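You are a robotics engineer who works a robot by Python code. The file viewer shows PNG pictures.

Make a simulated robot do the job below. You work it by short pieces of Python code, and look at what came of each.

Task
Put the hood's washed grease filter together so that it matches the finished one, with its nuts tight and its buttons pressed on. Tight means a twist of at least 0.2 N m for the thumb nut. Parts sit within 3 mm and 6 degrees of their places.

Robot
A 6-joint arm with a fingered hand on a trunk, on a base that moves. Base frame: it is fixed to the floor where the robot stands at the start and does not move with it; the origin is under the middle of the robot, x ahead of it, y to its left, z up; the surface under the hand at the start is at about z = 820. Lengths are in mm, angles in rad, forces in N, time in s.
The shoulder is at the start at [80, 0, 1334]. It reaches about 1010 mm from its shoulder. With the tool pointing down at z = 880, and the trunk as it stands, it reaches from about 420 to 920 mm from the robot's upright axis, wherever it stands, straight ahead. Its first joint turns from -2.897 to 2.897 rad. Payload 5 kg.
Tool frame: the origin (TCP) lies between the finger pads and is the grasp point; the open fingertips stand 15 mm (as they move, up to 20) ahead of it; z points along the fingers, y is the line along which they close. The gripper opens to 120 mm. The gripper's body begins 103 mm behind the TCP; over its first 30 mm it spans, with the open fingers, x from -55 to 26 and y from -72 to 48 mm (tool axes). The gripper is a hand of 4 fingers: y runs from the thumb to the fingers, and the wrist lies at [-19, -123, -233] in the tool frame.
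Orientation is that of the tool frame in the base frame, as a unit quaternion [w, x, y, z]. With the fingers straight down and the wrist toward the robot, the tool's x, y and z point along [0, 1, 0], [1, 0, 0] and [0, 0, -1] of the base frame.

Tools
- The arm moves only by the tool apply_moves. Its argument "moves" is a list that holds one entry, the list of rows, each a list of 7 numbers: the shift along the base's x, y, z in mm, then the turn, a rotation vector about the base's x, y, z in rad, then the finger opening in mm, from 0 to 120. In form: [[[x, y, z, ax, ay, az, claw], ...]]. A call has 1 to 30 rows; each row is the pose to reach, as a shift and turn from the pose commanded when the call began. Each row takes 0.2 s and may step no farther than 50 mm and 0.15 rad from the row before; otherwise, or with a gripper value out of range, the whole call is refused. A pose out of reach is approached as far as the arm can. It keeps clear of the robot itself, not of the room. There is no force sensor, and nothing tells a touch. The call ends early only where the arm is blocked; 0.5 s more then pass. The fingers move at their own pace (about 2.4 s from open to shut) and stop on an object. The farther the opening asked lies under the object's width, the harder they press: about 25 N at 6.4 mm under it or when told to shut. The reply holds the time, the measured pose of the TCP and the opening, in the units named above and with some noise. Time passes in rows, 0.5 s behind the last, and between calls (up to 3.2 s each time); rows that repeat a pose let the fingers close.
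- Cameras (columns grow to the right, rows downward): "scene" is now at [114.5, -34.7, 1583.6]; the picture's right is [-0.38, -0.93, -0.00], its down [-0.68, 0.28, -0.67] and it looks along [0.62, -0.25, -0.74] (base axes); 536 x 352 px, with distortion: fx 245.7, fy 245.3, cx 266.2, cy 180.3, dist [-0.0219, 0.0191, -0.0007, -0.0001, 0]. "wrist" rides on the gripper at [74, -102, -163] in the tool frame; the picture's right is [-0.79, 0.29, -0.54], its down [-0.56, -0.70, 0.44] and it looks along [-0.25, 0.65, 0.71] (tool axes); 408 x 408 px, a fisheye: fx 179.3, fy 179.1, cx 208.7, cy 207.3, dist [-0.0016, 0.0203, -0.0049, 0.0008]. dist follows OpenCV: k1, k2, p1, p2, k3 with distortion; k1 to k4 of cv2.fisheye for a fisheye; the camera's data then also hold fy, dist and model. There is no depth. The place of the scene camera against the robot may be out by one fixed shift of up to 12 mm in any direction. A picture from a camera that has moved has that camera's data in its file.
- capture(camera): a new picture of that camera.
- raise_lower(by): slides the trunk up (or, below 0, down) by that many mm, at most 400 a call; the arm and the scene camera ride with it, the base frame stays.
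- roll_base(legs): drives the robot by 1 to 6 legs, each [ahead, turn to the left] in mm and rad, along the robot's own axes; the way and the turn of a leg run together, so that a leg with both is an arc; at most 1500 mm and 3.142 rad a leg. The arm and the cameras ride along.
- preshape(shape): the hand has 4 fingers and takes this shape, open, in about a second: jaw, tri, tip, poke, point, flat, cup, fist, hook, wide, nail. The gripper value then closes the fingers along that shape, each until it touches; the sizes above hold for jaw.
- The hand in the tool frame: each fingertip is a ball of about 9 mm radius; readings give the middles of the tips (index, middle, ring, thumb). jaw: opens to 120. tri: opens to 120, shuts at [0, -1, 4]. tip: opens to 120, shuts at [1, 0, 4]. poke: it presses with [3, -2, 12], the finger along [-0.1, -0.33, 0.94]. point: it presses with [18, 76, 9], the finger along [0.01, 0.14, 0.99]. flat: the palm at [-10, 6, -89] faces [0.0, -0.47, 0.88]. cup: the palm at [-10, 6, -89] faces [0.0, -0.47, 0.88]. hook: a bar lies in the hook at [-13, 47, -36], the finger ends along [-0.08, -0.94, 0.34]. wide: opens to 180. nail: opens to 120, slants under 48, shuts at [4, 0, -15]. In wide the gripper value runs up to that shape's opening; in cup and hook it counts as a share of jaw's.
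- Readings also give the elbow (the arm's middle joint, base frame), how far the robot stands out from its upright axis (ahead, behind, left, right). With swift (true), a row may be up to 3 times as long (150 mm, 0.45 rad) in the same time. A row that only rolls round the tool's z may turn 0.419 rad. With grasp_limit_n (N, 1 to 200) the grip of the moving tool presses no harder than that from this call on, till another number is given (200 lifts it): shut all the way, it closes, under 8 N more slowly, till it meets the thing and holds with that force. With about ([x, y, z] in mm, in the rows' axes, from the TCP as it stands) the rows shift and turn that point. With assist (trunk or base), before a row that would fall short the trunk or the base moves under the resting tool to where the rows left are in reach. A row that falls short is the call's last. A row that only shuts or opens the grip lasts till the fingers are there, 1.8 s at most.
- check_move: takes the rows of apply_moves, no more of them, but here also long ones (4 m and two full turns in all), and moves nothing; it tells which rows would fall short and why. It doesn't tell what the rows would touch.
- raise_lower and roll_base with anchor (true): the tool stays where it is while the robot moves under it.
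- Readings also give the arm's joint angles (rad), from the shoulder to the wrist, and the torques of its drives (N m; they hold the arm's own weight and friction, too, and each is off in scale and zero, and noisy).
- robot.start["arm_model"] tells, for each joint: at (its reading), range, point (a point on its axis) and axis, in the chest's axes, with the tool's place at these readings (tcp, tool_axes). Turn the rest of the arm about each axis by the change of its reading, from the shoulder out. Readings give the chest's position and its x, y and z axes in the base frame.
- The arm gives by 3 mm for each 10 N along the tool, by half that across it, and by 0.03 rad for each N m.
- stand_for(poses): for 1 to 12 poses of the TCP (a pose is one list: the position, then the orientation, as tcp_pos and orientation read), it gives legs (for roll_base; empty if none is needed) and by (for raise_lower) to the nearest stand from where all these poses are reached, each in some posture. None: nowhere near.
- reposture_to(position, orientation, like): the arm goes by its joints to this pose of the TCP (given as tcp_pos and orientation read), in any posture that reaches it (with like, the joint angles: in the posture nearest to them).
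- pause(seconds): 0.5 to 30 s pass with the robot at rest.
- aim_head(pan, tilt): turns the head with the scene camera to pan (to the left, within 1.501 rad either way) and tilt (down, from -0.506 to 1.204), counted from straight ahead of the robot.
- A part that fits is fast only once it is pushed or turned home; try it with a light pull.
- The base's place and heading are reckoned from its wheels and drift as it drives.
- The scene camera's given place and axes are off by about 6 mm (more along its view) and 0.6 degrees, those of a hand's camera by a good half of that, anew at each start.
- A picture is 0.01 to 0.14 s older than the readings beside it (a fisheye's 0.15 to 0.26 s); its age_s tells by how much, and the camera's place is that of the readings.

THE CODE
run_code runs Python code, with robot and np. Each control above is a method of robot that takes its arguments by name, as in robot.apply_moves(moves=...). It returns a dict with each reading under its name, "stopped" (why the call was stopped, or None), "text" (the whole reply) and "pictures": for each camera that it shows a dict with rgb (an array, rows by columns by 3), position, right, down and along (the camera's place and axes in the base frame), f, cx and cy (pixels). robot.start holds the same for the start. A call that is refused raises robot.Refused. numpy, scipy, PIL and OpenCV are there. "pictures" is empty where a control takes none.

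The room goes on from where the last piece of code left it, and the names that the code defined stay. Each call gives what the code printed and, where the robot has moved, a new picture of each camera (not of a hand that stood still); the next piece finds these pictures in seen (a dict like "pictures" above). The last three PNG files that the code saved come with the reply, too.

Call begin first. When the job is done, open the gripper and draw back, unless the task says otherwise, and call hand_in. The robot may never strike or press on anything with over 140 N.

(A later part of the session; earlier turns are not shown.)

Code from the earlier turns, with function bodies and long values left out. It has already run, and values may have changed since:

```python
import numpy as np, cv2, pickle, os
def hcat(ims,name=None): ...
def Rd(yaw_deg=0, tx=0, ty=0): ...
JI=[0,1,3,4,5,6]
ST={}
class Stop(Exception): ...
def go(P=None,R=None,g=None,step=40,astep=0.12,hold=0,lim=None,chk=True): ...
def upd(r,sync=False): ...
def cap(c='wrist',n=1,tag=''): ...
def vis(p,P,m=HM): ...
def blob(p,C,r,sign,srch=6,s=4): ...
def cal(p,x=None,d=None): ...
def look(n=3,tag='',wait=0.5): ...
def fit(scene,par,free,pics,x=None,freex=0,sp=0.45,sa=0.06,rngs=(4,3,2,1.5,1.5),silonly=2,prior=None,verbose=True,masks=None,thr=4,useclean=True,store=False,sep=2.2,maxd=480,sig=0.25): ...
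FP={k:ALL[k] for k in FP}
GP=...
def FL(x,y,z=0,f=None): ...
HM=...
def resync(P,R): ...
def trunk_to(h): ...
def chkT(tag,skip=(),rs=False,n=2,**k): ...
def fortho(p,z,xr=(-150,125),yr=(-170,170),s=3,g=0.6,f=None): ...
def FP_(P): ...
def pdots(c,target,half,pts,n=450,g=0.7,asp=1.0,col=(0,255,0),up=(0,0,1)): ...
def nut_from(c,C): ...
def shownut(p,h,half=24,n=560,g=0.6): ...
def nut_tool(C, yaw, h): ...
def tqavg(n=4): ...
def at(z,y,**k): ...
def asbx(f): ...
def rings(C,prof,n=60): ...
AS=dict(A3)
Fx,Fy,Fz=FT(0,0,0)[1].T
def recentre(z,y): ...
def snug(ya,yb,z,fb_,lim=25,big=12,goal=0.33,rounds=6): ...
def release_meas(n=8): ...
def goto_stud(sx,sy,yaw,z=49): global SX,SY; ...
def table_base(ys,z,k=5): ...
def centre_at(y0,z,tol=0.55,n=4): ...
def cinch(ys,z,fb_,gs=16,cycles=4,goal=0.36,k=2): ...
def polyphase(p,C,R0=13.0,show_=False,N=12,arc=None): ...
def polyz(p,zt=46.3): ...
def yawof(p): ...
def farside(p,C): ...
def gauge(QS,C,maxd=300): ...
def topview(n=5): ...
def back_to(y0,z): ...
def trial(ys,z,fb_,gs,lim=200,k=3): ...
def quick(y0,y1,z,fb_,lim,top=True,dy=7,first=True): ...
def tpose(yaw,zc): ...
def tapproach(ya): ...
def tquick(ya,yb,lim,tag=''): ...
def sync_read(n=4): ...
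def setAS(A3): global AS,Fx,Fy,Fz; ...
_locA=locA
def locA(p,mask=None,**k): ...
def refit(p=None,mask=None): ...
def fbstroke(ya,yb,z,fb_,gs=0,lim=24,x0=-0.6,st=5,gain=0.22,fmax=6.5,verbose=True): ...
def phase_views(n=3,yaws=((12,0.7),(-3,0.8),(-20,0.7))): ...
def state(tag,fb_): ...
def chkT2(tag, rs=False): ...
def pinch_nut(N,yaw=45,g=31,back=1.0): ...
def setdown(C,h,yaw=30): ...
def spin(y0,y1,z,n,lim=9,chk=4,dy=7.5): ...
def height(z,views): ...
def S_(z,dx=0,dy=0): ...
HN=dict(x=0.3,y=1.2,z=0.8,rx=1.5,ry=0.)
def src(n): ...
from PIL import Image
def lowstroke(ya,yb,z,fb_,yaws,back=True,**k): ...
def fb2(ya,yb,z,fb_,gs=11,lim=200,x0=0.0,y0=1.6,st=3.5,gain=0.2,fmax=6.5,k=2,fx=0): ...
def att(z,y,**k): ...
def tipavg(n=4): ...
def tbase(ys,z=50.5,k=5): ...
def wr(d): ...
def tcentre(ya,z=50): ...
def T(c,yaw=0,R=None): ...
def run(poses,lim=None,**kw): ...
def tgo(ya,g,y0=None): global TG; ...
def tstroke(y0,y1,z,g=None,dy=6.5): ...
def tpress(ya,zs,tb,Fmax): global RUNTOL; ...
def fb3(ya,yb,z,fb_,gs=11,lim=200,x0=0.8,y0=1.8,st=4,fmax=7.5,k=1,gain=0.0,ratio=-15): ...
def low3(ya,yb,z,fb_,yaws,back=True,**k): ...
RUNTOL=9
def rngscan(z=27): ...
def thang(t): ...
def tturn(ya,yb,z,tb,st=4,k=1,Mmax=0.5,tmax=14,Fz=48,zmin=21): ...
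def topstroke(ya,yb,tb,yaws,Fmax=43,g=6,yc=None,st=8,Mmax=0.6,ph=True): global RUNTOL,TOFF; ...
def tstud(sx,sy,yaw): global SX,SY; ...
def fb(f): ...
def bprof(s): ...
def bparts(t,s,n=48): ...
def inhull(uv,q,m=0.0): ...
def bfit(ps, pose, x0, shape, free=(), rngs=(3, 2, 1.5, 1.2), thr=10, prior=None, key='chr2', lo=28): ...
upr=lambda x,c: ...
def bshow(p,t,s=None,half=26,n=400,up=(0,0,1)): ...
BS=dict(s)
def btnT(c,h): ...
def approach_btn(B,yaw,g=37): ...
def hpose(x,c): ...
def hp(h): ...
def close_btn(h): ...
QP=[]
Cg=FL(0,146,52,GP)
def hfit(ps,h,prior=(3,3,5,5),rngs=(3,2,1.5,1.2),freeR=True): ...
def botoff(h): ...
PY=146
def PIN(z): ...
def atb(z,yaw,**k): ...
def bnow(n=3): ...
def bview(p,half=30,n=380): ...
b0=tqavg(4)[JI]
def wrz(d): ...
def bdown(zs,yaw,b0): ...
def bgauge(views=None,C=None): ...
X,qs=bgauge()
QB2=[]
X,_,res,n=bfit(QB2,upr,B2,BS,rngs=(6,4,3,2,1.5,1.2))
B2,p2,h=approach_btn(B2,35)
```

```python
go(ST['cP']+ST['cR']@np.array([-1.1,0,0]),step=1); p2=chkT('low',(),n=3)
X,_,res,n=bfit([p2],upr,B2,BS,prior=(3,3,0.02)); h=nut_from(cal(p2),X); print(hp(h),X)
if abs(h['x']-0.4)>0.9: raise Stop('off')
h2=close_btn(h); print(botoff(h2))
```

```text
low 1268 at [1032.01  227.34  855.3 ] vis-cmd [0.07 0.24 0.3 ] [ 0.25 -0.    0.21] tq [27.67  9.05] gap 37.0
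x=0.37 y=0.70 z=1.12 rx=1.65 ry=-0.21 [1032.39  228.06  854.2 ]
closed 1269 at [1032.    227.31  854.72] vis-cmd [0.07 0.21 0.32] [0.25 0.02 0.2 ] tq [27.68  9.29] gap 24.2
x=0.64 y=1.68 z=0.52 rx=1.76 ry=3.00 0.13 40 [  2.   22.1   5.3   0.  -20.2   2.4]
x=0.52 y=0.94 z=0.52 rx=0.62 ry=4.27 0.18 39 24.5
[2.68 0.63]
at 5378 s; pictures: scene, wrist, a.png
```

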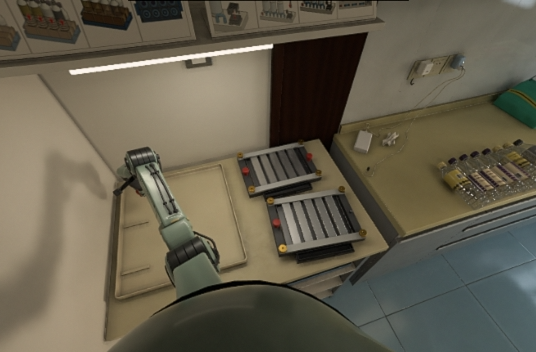

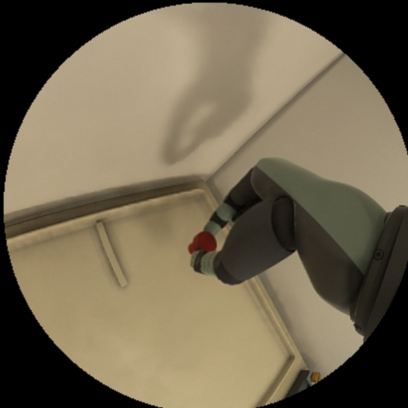

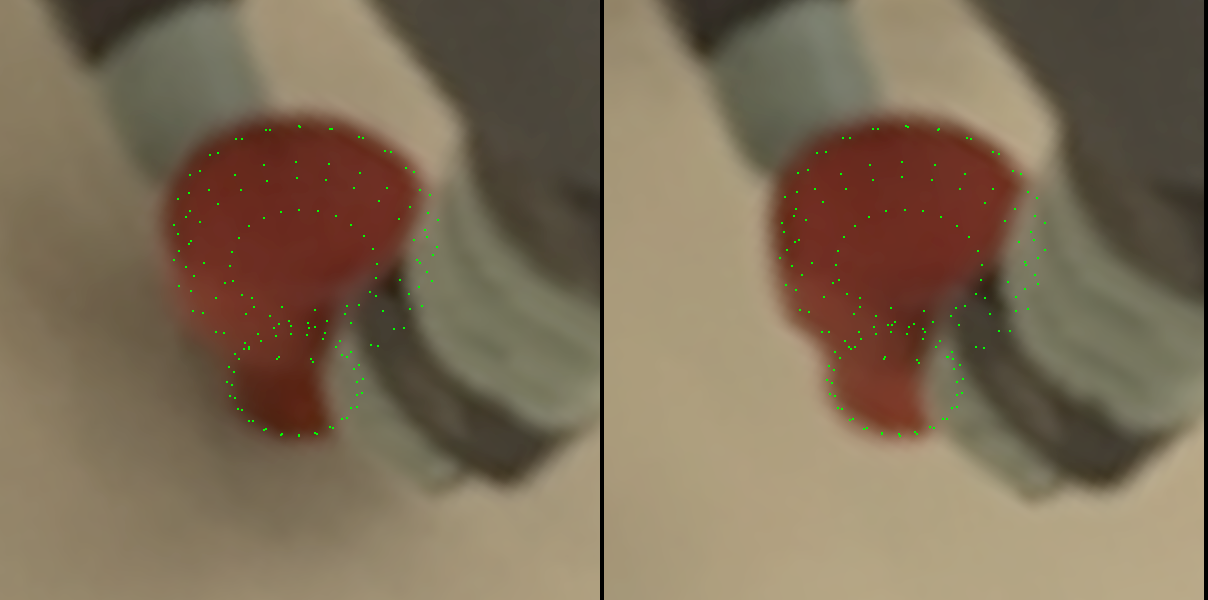

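```python
pl=look(n=5); h3,res,n=hfit([pl],dict(x=0.8,y=2,z=0.4,rx=2,ry=1.5),freeR=False); print(hp(h3),botoff(h3))
hB=dict(h3)
go(ST['cP']*[1,1,0]+[-60,-60,940],step=15)
PY=-146
QP2=[]
for P,yw in [(FL(0,0,125),10),(FL(40,-150,112),10),(FL(85,-215,108),0),(FL(20,-215,108),-15),(FL(260,-175,112),0)]:
    go(P,Rd(yw,-1.5),step=30); p=look(n=3); 
    try: locA(p)
    except Stop: print('doubt')
    QP2.append(p); hh,res,n=hfit([p],hB); print(hp(hh),botoff(hh).round(1),res,n)
for p in QP2[1:4]:
    b_,s_=blob(cal(p),PIN(36),4.2,1,3); print('pin',FP_(b_),s_)
hcat([pdots(cal(p),PIN(30),25,rings(PIN(36),[(4.5,0),(4.5,-14)],20),n=330,g=0.6) for p in QP2[:4]],'a.png')
Cg=FL(0,-146,52,GP)
qs=[p for p in QP2+QP if vis(cal(p),rings(Cg,[(15,0),(15,-10)],8)).all()]
X,_,res,n=bfit(qs,upr,Cg,BS,rngs=(4,3,2,1.5,1.2)); print('finished right button',X-Cg+[0,0,52],res,n,len(qs))
```

```text
x=0.20 y=2.42 z=0.40 rx=3.79 ry=5.45 [2.96 0.51]
x=0.34 y=1.83 z=0.40 rx=1.42 ry=3.57 [2.1 1.1] 0.1 40
x=0.17 y=0.27 z=0.40 rx=0.07 ry=5.50 [3.  0.2] 0.13 40
x=0.17 y=-0.15 z=0.40 rx=0.15 ry=5.94 [ 3.2 -0.2] 0.08 38
x=0.26 y=-0.28 z=0.40 rx=-1.24 ry=5.35 [3.  0.3] 0.13 39
would fall short: row 7, 8, 9 (row 7: the arm is stretched; short by 17.0 mm and 0.017 rad; no clear posture reaches the last pose from here; it does with the base 100.0 mm ahead and 0.0 to the left and the trunk moved by -300.0; with assist the robot looks for a place from which the rows are in reach)
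fingertips at the last pose, as now bent (base frame): [[872.0, -777.0, 931.0], [844.0, -783.0, 1003.0], [837.0, -804.0, 1012.0], [832.0, -769.0, 930.0]]
Traceback (most recent call last):
  File "code298", line 7, in <module>
    go(P,Rd(yw,-1.5),step=30); p=look(n=3);
    ~~^^^^^^^^^^^^^^^^^^^^^^^
Stop: check
at 5391 s; pictures: scene, wrist
```

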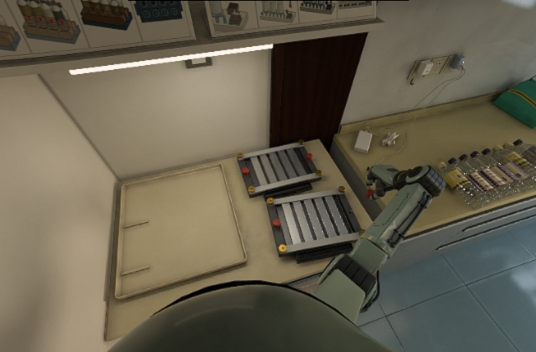

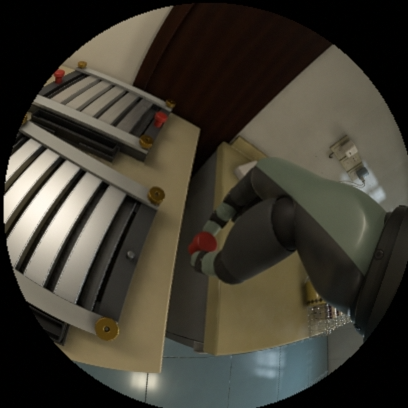

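```python
hB=dict(x=0.9,y=2.3,z=0.4,rx=3.2,ry=2.9); print(botoff(hB))
atb(100,10,step=25)
for p in QP2[1:4]:
    b_,s_=blob(cal(p),PIN(36),4.2,1,3); print('pin',FP_(b_),s_)
hcat([pdots(cal(p),PIN(30),25,rings(PIN(36),[(4.5,0),(4.5,-14)],20),n=330,g=0.6) for p in QP2[:4]],'b.png')
p,P,R,bot=bnow(); print(P-ST['cP'],bot); resync(P,R); ims=[bview(p)]
atb(82,10,step=6); p,P,R,bot=bnow(); print(P-ST['cP'],bot); resync(ST['cP']+(P-ST['cP'])*0.7,ST['cR']); ims.append(bview(p))
hcat(ims,'a.png')
```

```text
[2.37 0.68]
pin [  -1.1  -146.53   36.  ] 13.72130197674931
pin [  -0.76 -147.23   36.  ] 16.118737438814463
pin [  -1.12 -146.32   36.  ] 14.189499372221718
[-0.19  0.28 -0.72] [-0.23  0.37 69.78]
[-0.77 -0.27  0.31] [-0.75 -0.2  52.82]
at 5394 s; pictures: scene, wrist, b.png, a.png
```

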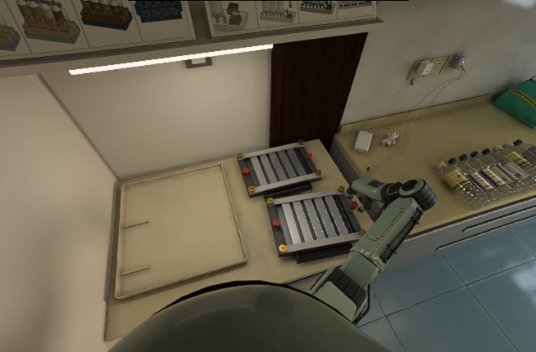

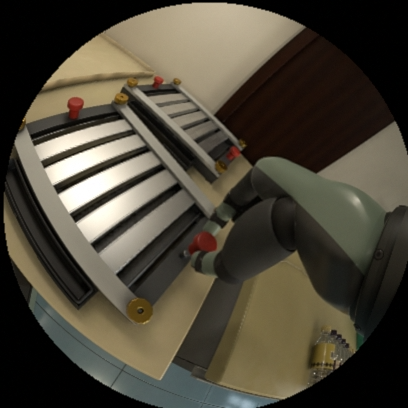

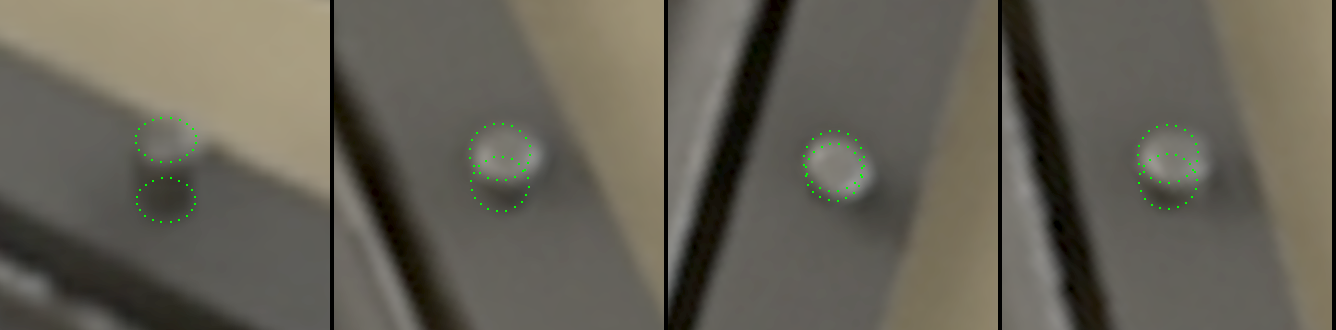

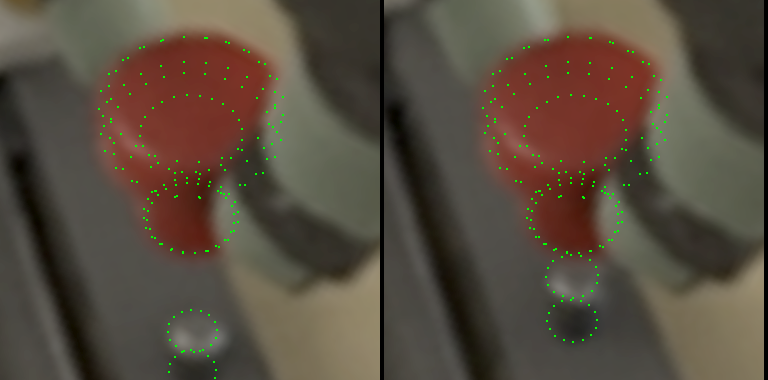

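```python
POFF=np.array([-0.4,-0.4])
for i in range(4):
    atb(69,10,step=3); p,P,R,bot=bnow(); print(P-ST['cP'],bot)
    if np.abs(bot[:2]).max()<0.35: break
    resync(ST['cP']+(Fx*bot[0]+Fy*bot[1]+Fz*(bot[2]-39.5))*0.6,ST['cR'])
b0=tqavg(4)[JI]
zc=bdown((67,65.5,64,62.5,61,59,57,55,53.5,52,50.8,49.8),10,b0)
```

```text
[0.32 0.11 0.27] [ 0.29  0.27 39.77]
67 bottom [-0.2  0.  37.9] dz 0.4 inhand [2.6 0.2] 0.4 0.4 F [-0.1 -0.2 -0.9] 24.4
65.5 bottom [-0.2 -0.2 36.7] dz 0.7 inhand [ 2.8 -0.2] 0.1 0.5 F [ 0.2  0.  -0.4] 24.4
64 bottom [-0.1 -0.3 34.6] dz 0.1 inhand [ 2.8 -0.4] 0.1 0.6 F [-0.   0.1 -0.4] 24.4
62.5 bottom [ 0.2  0.5 33.2] dz 0.2 inhand [ 2.6 -0.7] 0.1 0.9 F [-0.1  0.   0.1] 24.4
61 bottom [ 0.2  0.4 32.2] dz 0.7 inhand [ 2.6 -0.5] 0.2 0.8 F [ 0.1 -0.   0.2] 24.4
59 bottom [ 0.3  0.2 30.1] dz 0.6 inhand [ 3.1 -0.1] 0.0 0.0 F [0.  0.3 0.6] 24.4
57 bottom [-0.1  0.1 28.2] dz 0.7 inhand [2.9 0. ] 0.2 0.7 F [-0.  -0.2 -0.2] 24.4
55 bottom [ 0.2  0.8 25.7] dz 0.2 inhand [2.6 0.2] 0.3 0.6 F [ 0.1  0.  -0.1] 24.0
53.5 bottom [ 0.2  0.7 24.5] dz 0.5 inhand [2.4 0.2] 0.4 0.6 F [0.1 0.2 0.2] 24.0
52 bottom [ 0.2  0.5 22.4] dz -0.1 inhand [2.7 0.4] 0.3 0.5 F [-0.   0.   0.3] 24.0
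50.8 bottom [ 0.3  0.2 21.3] dz -0.0 inhand [2.7 0.1] 0.3 0.7 F [ 0.  -0.  -0.3] 24.0
49.8 bottom [ 0.3  0.2 21.3] dz 1.0 inhand [2.3 0.8] 0.5 0.8 F [ 0.2 -0.3 -0.3] 24.0
at 5423 s; pictures: scene, wrist, a.png
```

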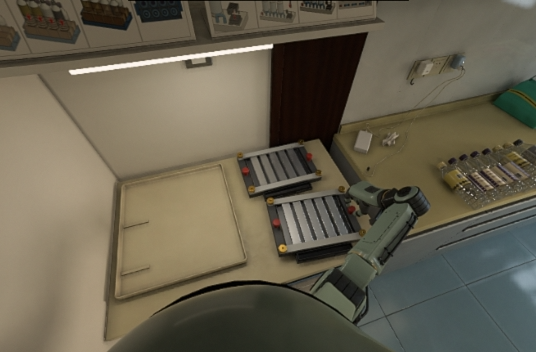

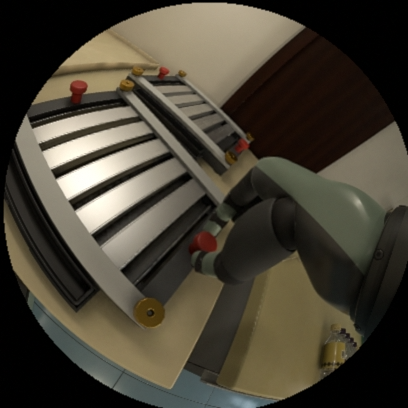

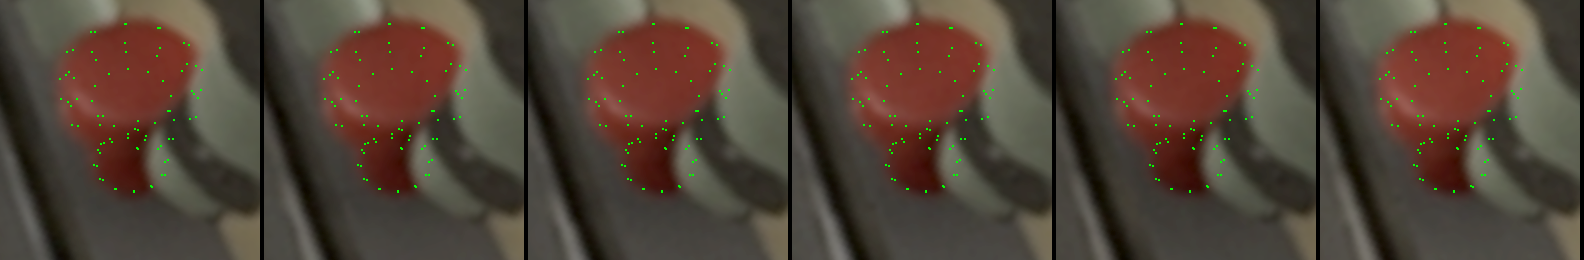

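```python
zc=bdown((48.8,47.8,46.8),10,b0)
go(g=38,hold=2); go(ST['cP']+[0,0,12],step=3); go(ST['cP']+[0,0,35],step=8)
POFF=np.zeros(2)
VR=[((-20,-110,52),-25),((60,30,50),0),((-30,50,50),-10),((-60,-10,50),15)]
X,qs=bgauge(VR)
```

```text
48.8 bottom [-0.   0.7 20.6] dz 1.3 inhand [2.4 0.8] -0.3 0.6 F [ 1.2 -0.6  2.4] 24.1
47.8 bottom [ 0.3 -0.1 20.2] dz 1.9 inhand [3.3 0.5] -0.5 0.6 F [ 1.1 -0.4  4.3] 24.4
button at [  -1.6  -146.79   53.47] 0.22 84 2
at 5439 s; pictures: scene, wrist, a.png, b.png
```

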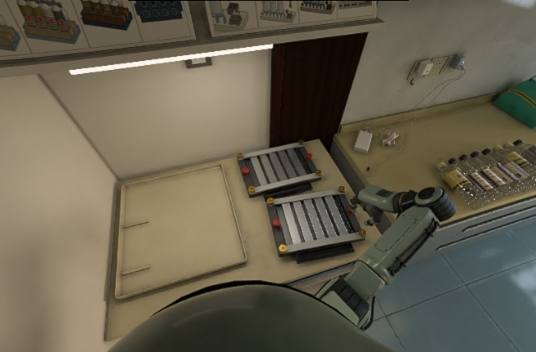

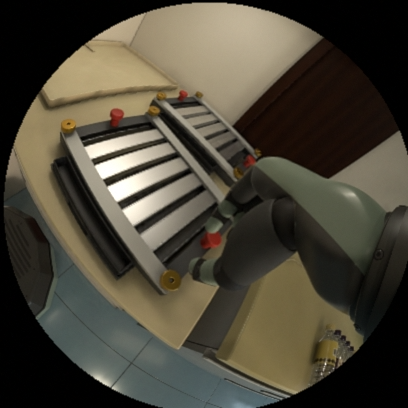

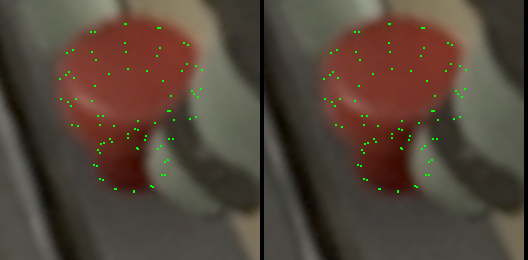

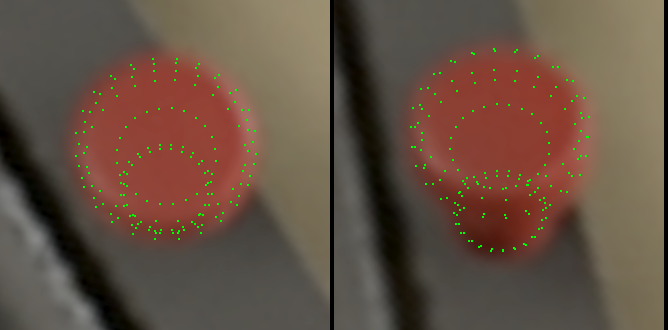

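```python
go(PIN(115),Rd(5,-1.5),step=25)
upd(robot.preshape(shape='poke')); ST['g']=0; print(ST['r']['text'][:420])
p=look(n=3); Image.fromarray(p['rgb']).resize((816,816),Image.LANCZOS).save('a.png')
```

```text
time: 5441.4
tcp_pos: [613.9, -664.2, 939.1]
orientation: [0.013, 0.747, 0.664, 0.006]
finger_gap: 0.1
shape: poke
fingertips: [[2.1, 10.9, 7.0], [-11.9, -3.8, -50.5], [-33.2, -7.9, -60.9], [47.6, 44.2, -36.1]]
joint angles: [1.079, 0.525, 0.0, 1.388, 0.613, -1.607, -1.066]
joint torques: [0.66, 24.02, -0.62, 8.01, 1.2, 0.49, -0.11]
elbow: [393.4, -344.8, 1089.5]
trunk travel left (down, up): [-701.0, 139.0]
robot x,
at 5442 s; pictures: scene, wrist, a.png
```

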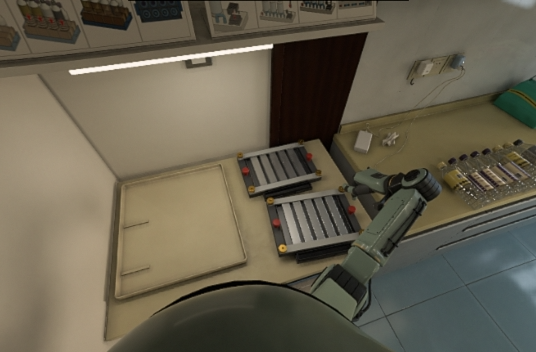

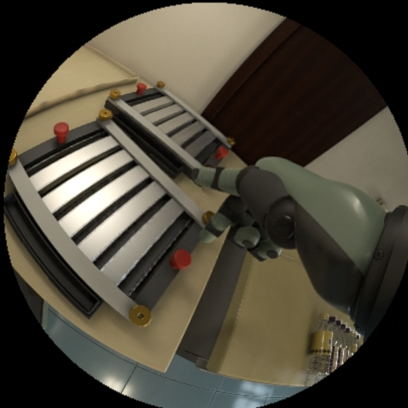

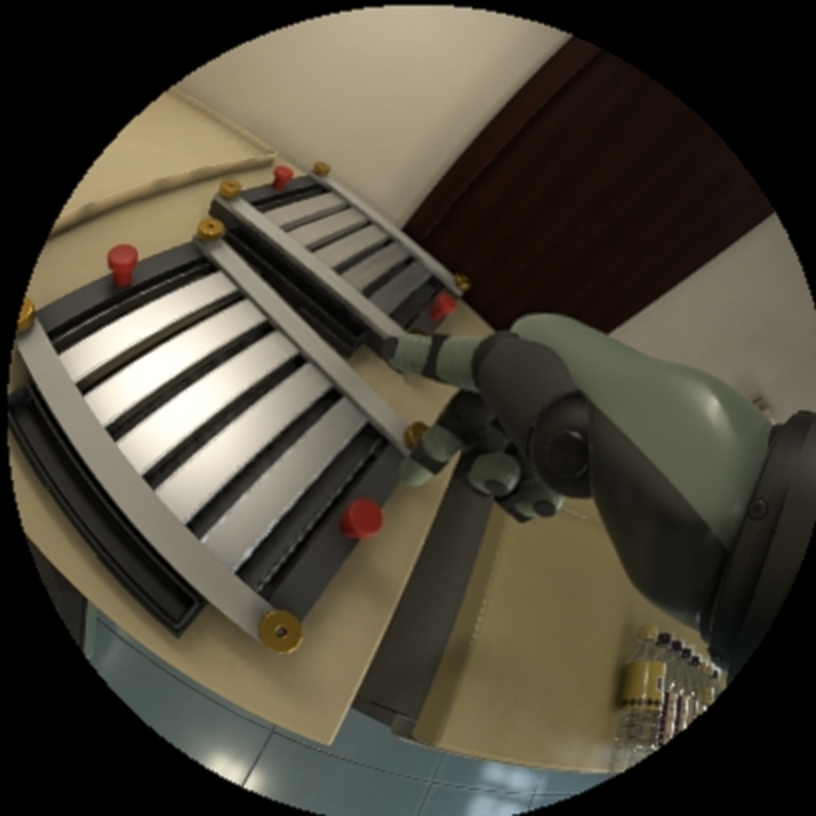

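```python
tp_,g_=tipavg(4); print(tp_.round(1),g_)
go(ST['cP'],g=0,lim=200,hold=3); tp_,g_=tipavg(4); print(tp_.round(1),g_)
p=look(n=3); Image.fromarray(p['rgb']).resize((816,816),Image.LANCZOS).save('a.png')
```

```text
[[  6.  -12.8  -1.2]
 [-11.8  -4.3 -56.7]
 [-32.6  -7.6 -64.5]
 [ 21.9  12.  -44.7]] 0.1
[[  6.4 -14.2  -1.4]
 [-11.8  -4.3 -56.7]
 [-32.6  -7.6 -64.5]
 [ 22.2  11.9 -44.5]] 0.1
at 5447 s; pictures: scene, wrist, a.png
```

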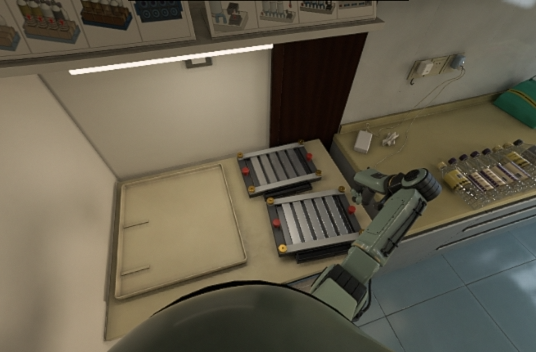

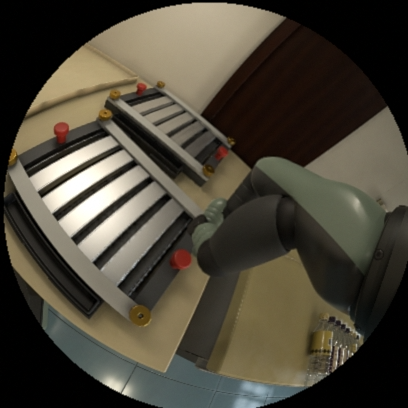

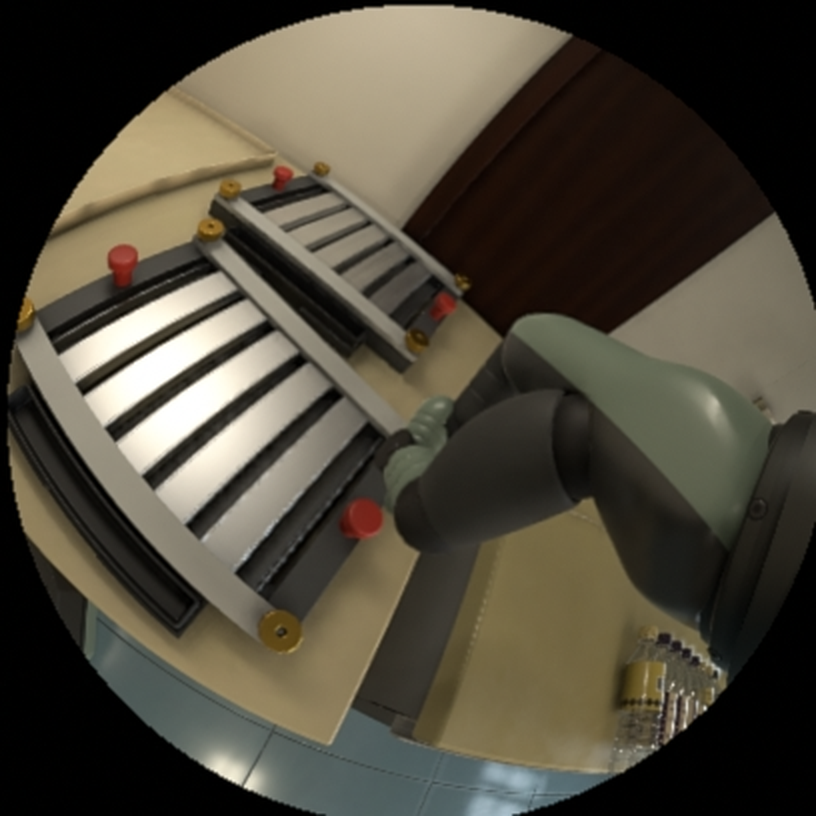

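```python
upd(robot.preshape(shape='tri')); ST['g']=120; upd(robot.pause(seconds=1.5))
go(g=30,lim=200,hold=3); go(g=3,lim=200,hold=3); print(tipavg(4)[0].round(1))
HTB=dict(x=0.0,y=1.5,z=14.5,rx=2.5,ry=0.8)
def press_btn(yaw,Fmax=36):
    global RUNTOL
    def a_(z,**k): return go(*nut_tool(PIN(z),yaw,HTB),**k)
    go(ST['cP']*[1,1,0]+[0,0,max(ST['cP'][2],930)],step=12); a_(85,step=30,astep=0.14); p=look(n=3); P,R=locA(p,mask=HM); print('arrive',P-ST['cP']); resync(P,R)
    a_(62,step=6); p=look(n=3); P,R=locA(p,mask=HM); print('near',P-ST['cP']); resync(ST['cP']+(P-ST['cP'])*0.7,ST['cR']); a_(56,step=2); b0=tqavg(4)[JI]
    RUNTOL=25; ims=[]
    for z in (53,51.5,50,48,46,44,42,40,38,36.5):
        a_(z,step=1); F=wrz(tqavg(2)[JI]-b0); p=cap('wrist',2); p['Rc']=ST['Rc'].copy(); P,R=_locA(p,mask=HM); c=cal(p)
        top=FP_(c['P']+c['R']@np.array([0,1.5,14.5])); print(z,'F',F.round(1),'tips at',(top-[0,PY,0]).round(1),ST['tips'][[0,1,3]].round(0).ravel())
        if F[2]>Fmax or np.linalg.norm(F[:2])>9: break
    im=bshow(p,(PIN(52),np.eye(3)),half=40,n=500)
    upd(robot.pause(seconds=1.0)); a_(58,step=3); RUNTOL=9; a_(85,step=8); return im
hcat([press_btn(0)],'a.png')
```

```text
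[[ 10.8  10.1   5.7]
 [-11.6  11.2   4. ]
 [-32.6  -7.6 -64.5]
 [ -0.3 -11.3   3.7]]
arrive [-0.6  -0.17  0.39]
near [-0.08  0.49 -0.08]
53 F [-0.1 -0.2 -0.8] tips at [ 0.9  0.5 53.4] [ 11.  10.   6. -12.  11.   4.  -0. -11.   4.]
51.5 F [ 0.1 -0.1  0.1] tips at [ 0.9  0.3 51.6] [ 11.  10.   6. -12.  11.   4.  -0. -11.   4.]
50 F [-0.2 -0.5  3.3] tips at [ 1.2  0.3 51.7] [ 11.  10.   6. -11.  10.   5.  -0. -11.   4.]
48 F [-0.2 -0.6  6. ] tips at [ 1.3  0.3 51.2] [ 11.  10.   6. -11.  10.   4.   0. -11.   4.]
46 F [-0.3 -0.7  9.1] tips at [ 1.1 -0.2 51.2] [ 11.  10.   6. -11.  11.   4.   0. -11.   4.]
44 F [-1.8 -0.5 13.4] tips at [ 1.8  0.5 51.1] [ 11.  10.   6. -12.   9.   4.  -0. -13.   3.]
42 F [-0.4 -0.9 15.8] tips at [ 1.7  0.3 51. ] [ 11.  10.   6. -11.  10.   4.  -0. -13.   3.]
40 F [-1.8 -0.3 20.4] tips at [ 1.7  0.3 51.3] [ 11.  10.   6. -11.  10.   5.   0. -11.   2.]
38 F [-1.9  0.6 23.9] tips at [ 1.4 -0.1 50.7] [ 11.  10.   6. -11.  10.   4.   0. -12.   2.]
36.5 F [-1.9  4.9 25.3] tips at [-0.  -0.8 49.7] [ 11.  10.   4. -11.   8.   3.   0. -10.   3.]
at 5485 s; pictures: scene, wrist, a.png
```

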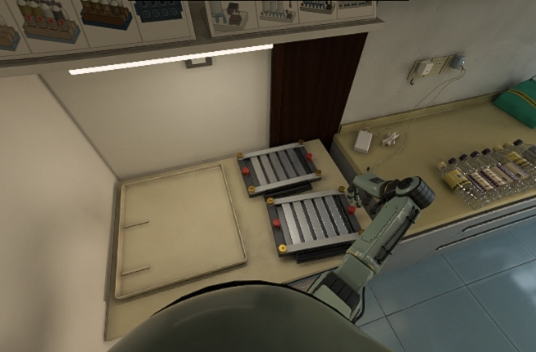

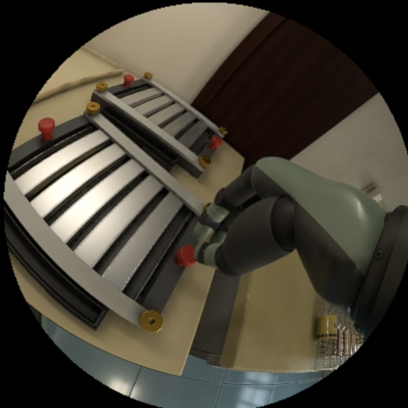

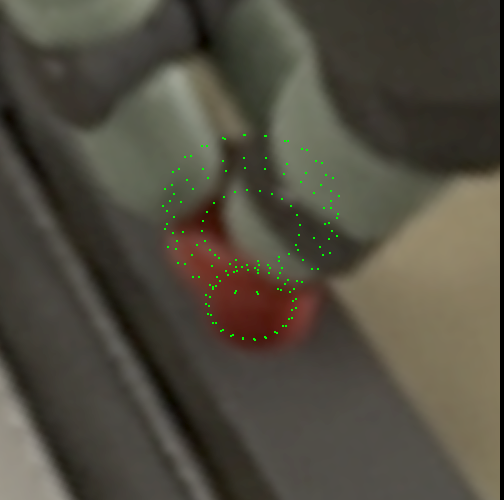

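```python
HPB=dict(x=0.2,y=1.5,z=-0.3,rx=1.5,ry=0.0)
def pull_btn(yaw,lim=10):
    def a_(z,**k): return go(*nut_tool(PIN(z),yaw,HPB),**k)
    go(ST['cP']*[1,1,0]+[0,0,max(ST['cP'][2],915)],step=12); a_(90,g=38,step=30,astep=0.14,hold=2); p=look(n=3); P,R=locA(p,mask=HM); resync(P,R)
    a_(70,step=6); p=look(n=3); P,R=locA(p,mask=HM); resync(ST['cP']+(P-ST['cP'])*0.7,ST['cR']); a_(58,step=3); a_(51,step=2); a_(52,step=1); b0=tqavg(4)[JI]
    go(g=0,lim=lim,hold=3); ims=[]
    for z in (52,53,54,55,56):
        a_(z,step=1); F=wrz(tqavg(3)[JI]-b0); p=cap('wrist',2); p['Rc']=ST['Rc'].copy(); P,R=_locA(p,mask=HM); c=cal(p)
        X,_,res,n=bfit([p],upr,PIN(52),BS,prior=(0.3,0.3,5))
        print(z,'F',F.round(1),'hand %.1f'%FP_(c['P']+c['R']@np.array([0.2,1.5,-0.3]))[2],'button',(FP_(X)-[0,PY,0]).round(1),ST['gap']); ims.append(bshow(p,(PIN(52),np.eye(3)),half=28,n=300))
        if F[2]<-6: break
    a_(52,step=1.5); go(g=38,hold=2); a_(65,step=4); a_(90,step=8); return ims
hcat(pull_btn(0),'a.png')
```

```text
52 F [ 0.1 -2.4 -0.1] hand 52.0 button [-6.1  1.9 58.3] 18.4
53 F [-0.7 -1.2 -1.5] hand 52.2 button [-1.6 -0.1 52.9] 19.4
54 F [-0.4 -1.6 -3.1] hand 52.6 button [-4.9  1.6 57. ] 18.5
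55 F [-0.6 -1.9 -6.1] hand 52.9 button [-5.3  1.7 57.4] 18.9
at 5508 s; pictures: scene, wrist, a.png
```

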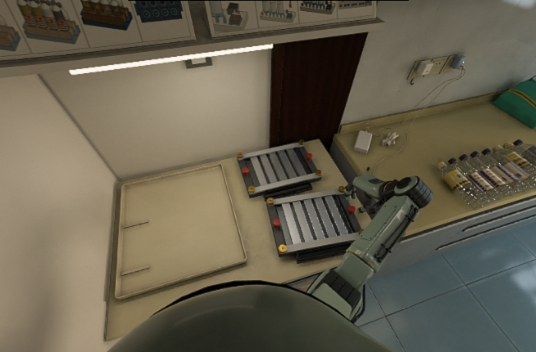

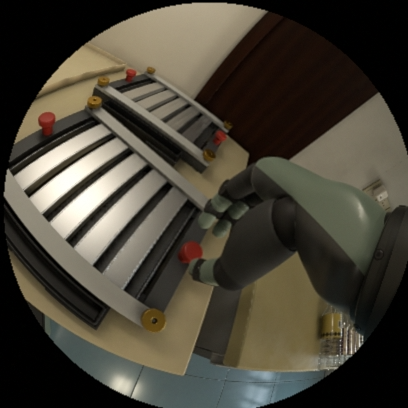

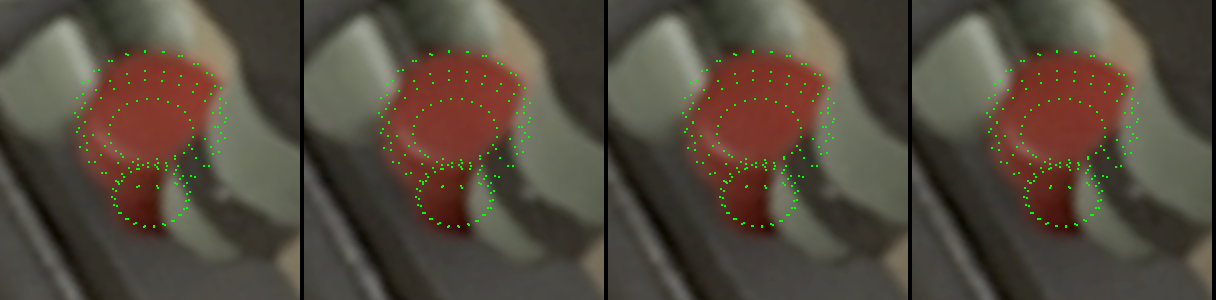

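```python
PY=146
hcat(pull_btn(10),'a.png')
```

```text
52 F [-0.1 -0.9  2. ] hand 51.8 button [-0.1 -0.1 52.6] 18.2
53 F [-0.7  0.1 -0.8] hand 52.2 button [-0.  -0.1 52.8] 17.1
54 F [-0.2 -0.  -1.9] hand 52.4 button [-0.1 -0.1 52.5] 16.6
55 F [-0.4  0.2 -5.1] hand 52.8 button [-0.1 -0.1 52.6] 16.4
56 F [-0.3  0.6 -5.3] hand 53.5 button [-0.1 -0.  52.7] 15.8
at 5536 s; pictures: scene, wrist, a.png
```

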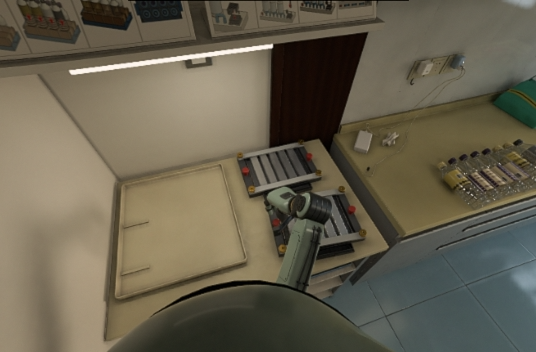

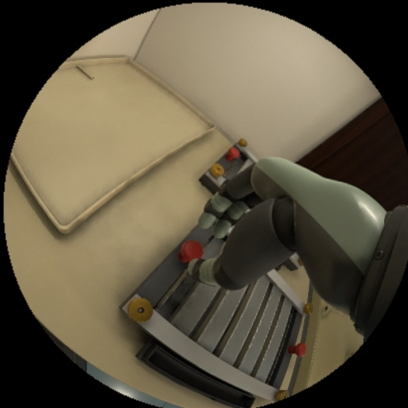

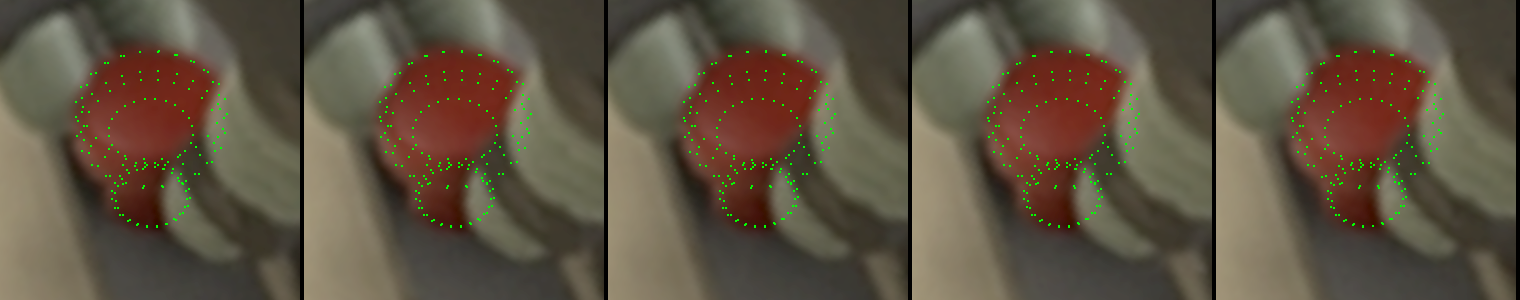

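```python
go(g=3,lim=200,hold=3); print(tipavg(3)[0][[0,1,3]].round(1).ravel())
im1=press_btn(10,Fmax=33)
PY=-146
im2=press_btn(0,Fmax=33)
hcat([im1,im2],'a.png')
```

```text
[ 10.9   9.6   4.9 -11.2   9.9   4.2   0.4 -11.9   3. ]
arrive [ 0.49 -0.93 -0.14]
near [-0.73  0.41 -0.39]
53 F [0.  0.2 0.3] tips at [-0.1  0.  52.9] [ 11.  10.   5. -11.  10.   4.   0. -12.   3.]
51.5 F [-0.5 -1.8  1.7] tips at [ 0.2  0.7 52.3] [ 11.  10.   5. -12.  10.   4.  -0. -11.   3.]
50 F [ 0.5 -0.7  6.3] tips at [ 0.4 -0.1 52.4] [ 11.  10.   5. -11.  10.   6.  -0. -11.   3.]
48 F [ 0.  -0.7  9.5] tips at [ 0.   0.3 51.7] [ 11.  10.   5. -11.  11.   4.  -0. -11.   4.]
46 F [-1.4  0.2 13.8] tips at [ 0.3  0.6 51.7] [ 11.  10.   5. -12.  10.   4.   0. -12.   4.]
44 F [-0.3  0.2 15.7] tips at [ 0.3  0.4 51.9] [ 11.  10.   5. -12.  10.   4.   0. -11.   4.]
42 F [-1.3  1.2 21. ] tips at [ 0.4  0.5 51.7] [ 11.  10.   5. -12.  10.   4.   0. -13.   5.]
40 F [-0.3  1.1 24. ] tips at [ 0.7 -0.  51.6] [ 11.  10.   5. -11.  10.   5.   0. -11.   2.]
38 F [-0.7  1.9 29.1] tips at [ 0.4  0.1 51.7] [ 11.  10.   5. -11.  10.   5.  -0. -11.   4.]
36.5 F [-0.7  2.3 33.4] tips at [ 0.5  0.2 51.7] [ 11.  10.   5. -11.  10.   5.  -0. -12.   3.]
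arrive [-0.23 -0.8  -2.78]
near [-0.6   0.02  0.03]
53 F [0.1 0.2 0.7] tips at [ 0.6 -0.1 54.4] [ 10.  10.   4. -12.  10.   4.   0. -12.   3.]
51.5 F [ 0.1 -0.1  0.1] tips at [ 0.7 -0.2 53.2] [ 10.  10.   4. -12.  10.   4.   0. -12.   3.]
50 F [0.1 0.1 0.4] tips at [ 0.7 -0.4 52.1] [ 10.  10.   4. -12.  10.   4.   0. -12.   3.]
48 F [-0.4  0.3  4.6] tips at [ 0.9 -0.1 51.4] [ 10.  10.   4. -12.  10.   4.  -0. -12.   3.]
46 F [0.4 0.2 6.8] tips at [ 1.4 -0.5 51.6] [ 10.  10.   4. -12.  10.   6.  -0. -12.   4.]
44 F [-0.9  0.9 10.2] tips at [ 1.1 -0.5 51.3] [ 10.  10.   4. -11.  10.   5.  -0. -12.   4.]
42 F [ 0.1  0.6 12.6] tips at [ 1.5 -0.5 50.9] [ 10.  10.   4. -10.   9.   4.   0. -12.   3.]
40 F [-1.3  4.2 15.4] tips at [ 0.  -0.1 49.6] [ 12.  10.   4. -14.   8.   3.  -2. -10.   2.]
38 F [-1.9  4.6 18.1] tips at [-0.4 -0.3 49.3] [ 10.  10.   4. -12.   7.   2.  -1. -10.   2.]
36.5 F [-1.2  5.1 21.3] tips at [-0.3 -0.5 49.1] [ 13.  10.   5. -12.   5.   2.   0.  -9.   2.]
at 5599 s; pictures: scene, wrist, a.png
```

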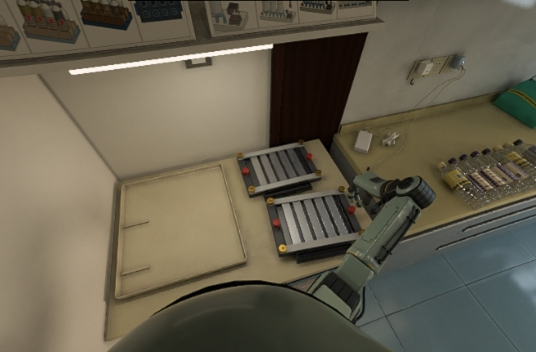

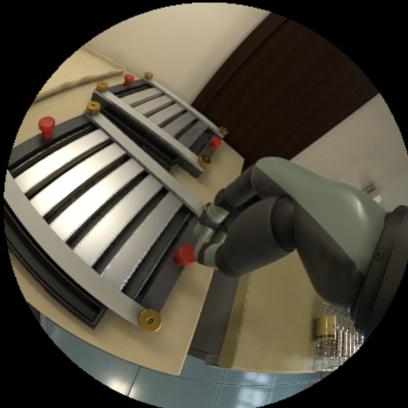

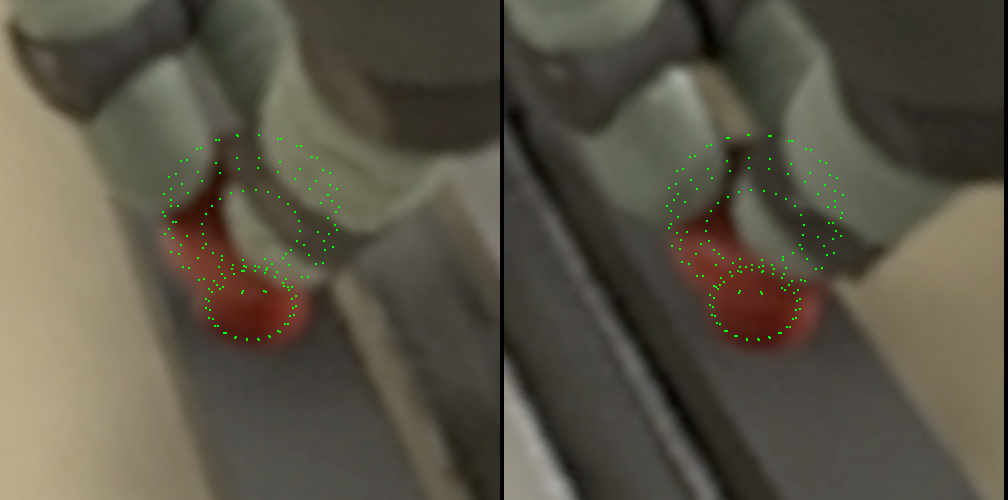

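```python
print({k:round(float(v),2) for k,v in GP.items()}); print({k:round(float(v),2) for k,v in AS.items()})
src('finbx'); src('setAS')
go(FL(0,-100,120),Rd(-10,-1.5),g=34,step=30); trunk_to(1380)
QF=[]
for P,R in [(FL(90,60,115),Rd(-3)),(FL(100,-170,115),Rd(-10,-10)),(FL(60,-120,120),Rd(-70)),(FL(-60,-150,115),Rd(-20)),(FL(-40,-20,120),Rd(-80)),(FL(120,-70,190),Rd(0,-10)),(FL(200,60,130),Rd(-10,-15)),(FL(200,-100,130),Rd(-10,-15))]:
    try: go(P,R,step=35,astep=0.14)
    except Stop: print('skip'); continue
    QF.append(look())
print(len(QF))
```

```text
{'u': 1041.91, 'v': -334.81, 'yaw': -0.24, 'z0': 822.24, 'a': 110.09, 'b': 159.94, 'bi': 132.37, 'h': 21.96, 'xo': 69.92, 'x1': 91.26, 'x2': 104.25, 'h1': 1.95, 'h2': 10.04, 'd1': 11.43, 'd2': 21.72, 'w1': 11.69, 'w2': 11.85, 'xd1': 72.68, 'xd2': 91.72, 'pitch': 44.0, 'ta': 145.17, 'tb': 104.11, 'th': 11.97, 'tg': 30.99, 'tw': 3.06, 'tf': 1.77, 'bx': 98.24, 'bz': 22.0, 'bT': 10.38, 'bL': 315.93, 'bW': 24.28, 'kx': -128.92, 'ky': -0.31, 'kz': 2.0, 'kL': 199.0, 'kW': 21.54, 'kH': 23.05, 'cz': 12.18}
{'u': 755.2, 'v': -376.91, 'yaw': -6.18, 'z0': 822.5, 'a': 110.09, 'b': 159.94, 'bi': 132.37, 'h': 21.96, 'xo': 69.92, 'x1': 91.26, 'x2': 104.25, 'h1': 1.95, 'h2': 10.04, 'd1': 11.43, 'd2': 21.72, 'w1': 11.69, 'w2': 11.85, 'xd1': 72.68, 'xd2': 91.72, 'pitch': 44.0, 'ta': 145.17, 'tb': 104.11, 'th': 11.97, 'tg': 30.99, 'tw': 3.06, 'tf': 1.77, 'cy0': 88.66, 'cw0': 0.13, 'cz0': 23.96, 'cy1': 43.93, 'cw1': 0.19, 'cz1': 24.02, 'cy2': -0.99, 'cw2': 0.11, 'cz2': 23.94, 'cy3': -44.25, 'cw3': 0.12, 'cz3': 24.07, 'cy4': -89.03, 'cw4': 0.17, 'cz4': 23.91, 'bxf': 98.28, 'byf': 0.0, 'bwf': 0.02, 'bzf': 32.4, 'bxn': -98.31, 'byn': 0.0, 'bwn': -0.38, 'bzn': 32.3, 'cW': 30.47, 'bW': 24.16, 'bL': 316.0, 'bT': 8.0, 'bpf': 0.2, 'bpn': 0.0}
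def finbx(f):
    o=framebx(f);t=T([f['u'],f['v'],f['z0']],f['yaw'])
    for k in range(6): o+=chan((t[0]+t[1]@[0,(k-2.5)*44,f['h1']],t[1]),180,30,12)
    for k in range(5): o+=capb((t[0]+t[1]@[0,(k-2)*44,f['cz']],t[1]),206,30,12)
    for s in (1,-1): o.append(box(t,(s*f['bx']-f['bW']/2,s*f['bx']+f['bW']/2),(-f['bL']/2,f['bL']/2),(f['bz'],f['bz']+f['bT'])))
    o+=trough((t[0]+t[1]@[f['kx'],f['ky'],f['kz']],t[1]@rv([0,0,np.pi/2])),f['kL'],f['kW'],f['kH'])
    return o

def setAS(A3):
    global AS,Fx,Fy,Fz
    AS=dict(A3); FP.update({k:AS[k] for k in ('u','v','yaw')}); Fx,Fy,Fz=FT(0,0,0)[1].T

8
at 5621 s; pictures: scene, wrist
```

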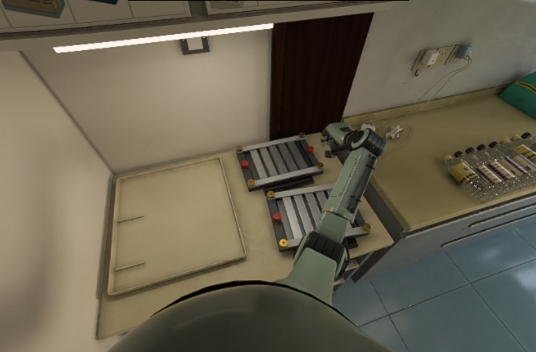

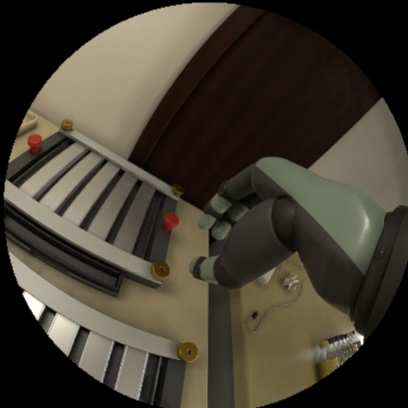

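```python
def bothbx(f):
    g=dict(AS); g.update(u=f['gu'],v=f['gv'],yaw=f['gyaw'],z0=GP['z0'],bxf=98.2,bxn=-98.2,bwf=0,bwn=0,bpf=0,bpn=0,bzf=32.3,bzn=32.3)
    for k in range(5): g.update({f'cy{k}':88-44*k,f'cw{k}':0,f'cz{k}':24})
    return asbx(f)+asbx(g)
def fitboth(QS,keys=(),v=1):
    A=dict(AS); A.update(gu=GP['u'],gv=GP['v'],gyaw=GP['yaw'])
    for p in QS: p.pop('d',None)
    return fit(bothbx,A,['u','v','yaw','gu','gv','gyaw']+list(keys),QS,rngs=(5,4,3,2,1.5,1.2),silonly=0,masks=[HM]*len(QS),thr=5,sep=1.5,store=True,verbose=v)[0]
A5=fitboth(QF)
ga=dict(GP); ga.update(u=A5['gu'],v=A5['gv'],yaw=A5['gyaw'])
im1=fortho(QF[5],26,xr=(-155,125),yr=(-175,175),s=2,f=A5); im2=fortho(QF[6],26,xr=(-155,125),yr=(-175,175),s=2,f=ga)
hcat([im1,im2],'a.png')
```

```text
u=755.70(0.17) v=-377.18(0.17) yaw=-6.16(0.03) gu=1042.32(0.17) gv=-334.91(0.18) gyaw=-0.28(0.03)
D rms [0.78 0.56 0.57 0.04 0.04 0.05] med 0.12187810397616114
at 5621 s; pictures: a.png
```

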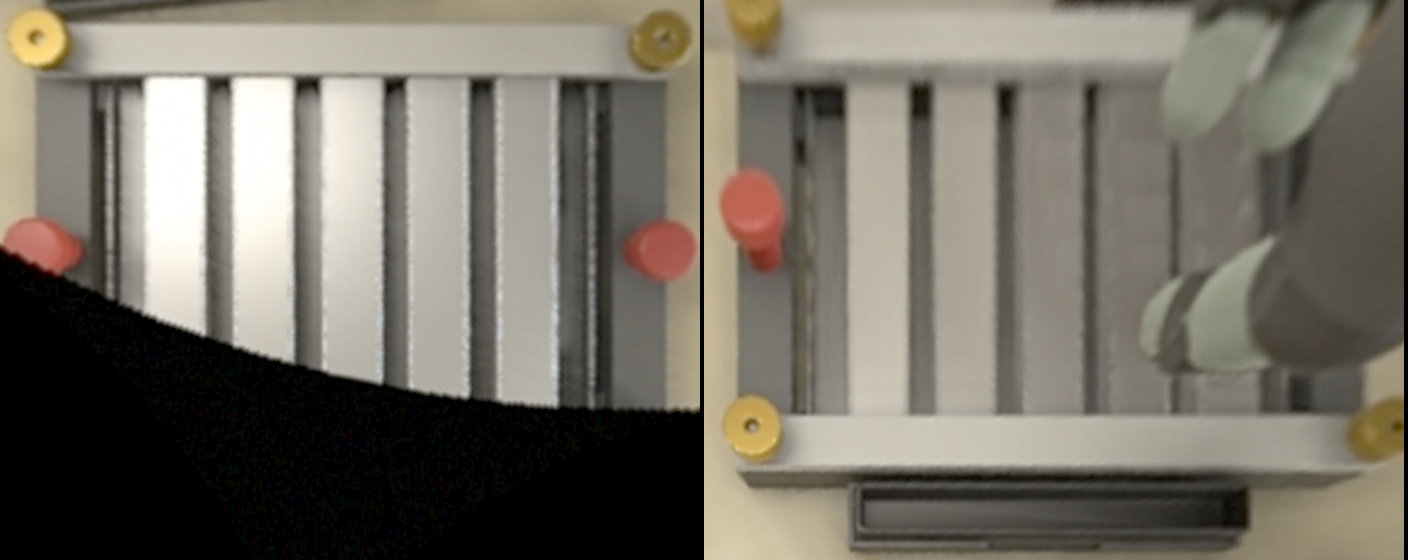

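```python
A6=dict(AS); A6.update(u=755.3,v=-377.1,yaw=-6.12); setAS(A6)
F0=dict(FP); F0.update(u=754.8,v=-363.6,yaw=-3.0)
for sx in (1,-1):
    for sy in (1,-1): print(sx,sy,(FL(98*sx,146*sy,47,F0)-FL(98*sx,146*sy,47)).round(1))
SX,SY=1,-1; HN.update(x=0,y=1.5)
go(ST['cP']*[1,1,0]+[0,0,max(ST['cP'][2],940)],step=12)
go(*nut_tool(S_(100),-85,HN),g=44,step=30,astep=0.14); p=look(n=3); P,R=locA(p,mask=HM); print(P-ST['cP']); resync(P,R)
at(62,-85,step=8); p=look(n=3); P,R=locA(p,mask=HM); print(P-ST['cP']); resync(ST['cP']+(P-ST['cP'])*0.7,ST['cR'])
at(52,-85,step=3); at(47.3,-85,step=1.5); p=look(n=3); P,R=locA(p,mask=HM); print(P-ST['cP'])
hcat([shownut(p,HN,n=600,half=50)],'a.png')
```

```text
1 1 [-8.  19.5  0. ]
1 -1 [ 7.8 18.2  0. ]
-1 1 [-8.8  8.8  0. ]
-1 -1 [7.  7.5 0. ]
[1.19 1.25 1.67]
[0.78 0.05 0.64]
[-0.05 -0.58  0.85]
at 5629 s; pictures: scene, wrist, a.png
```

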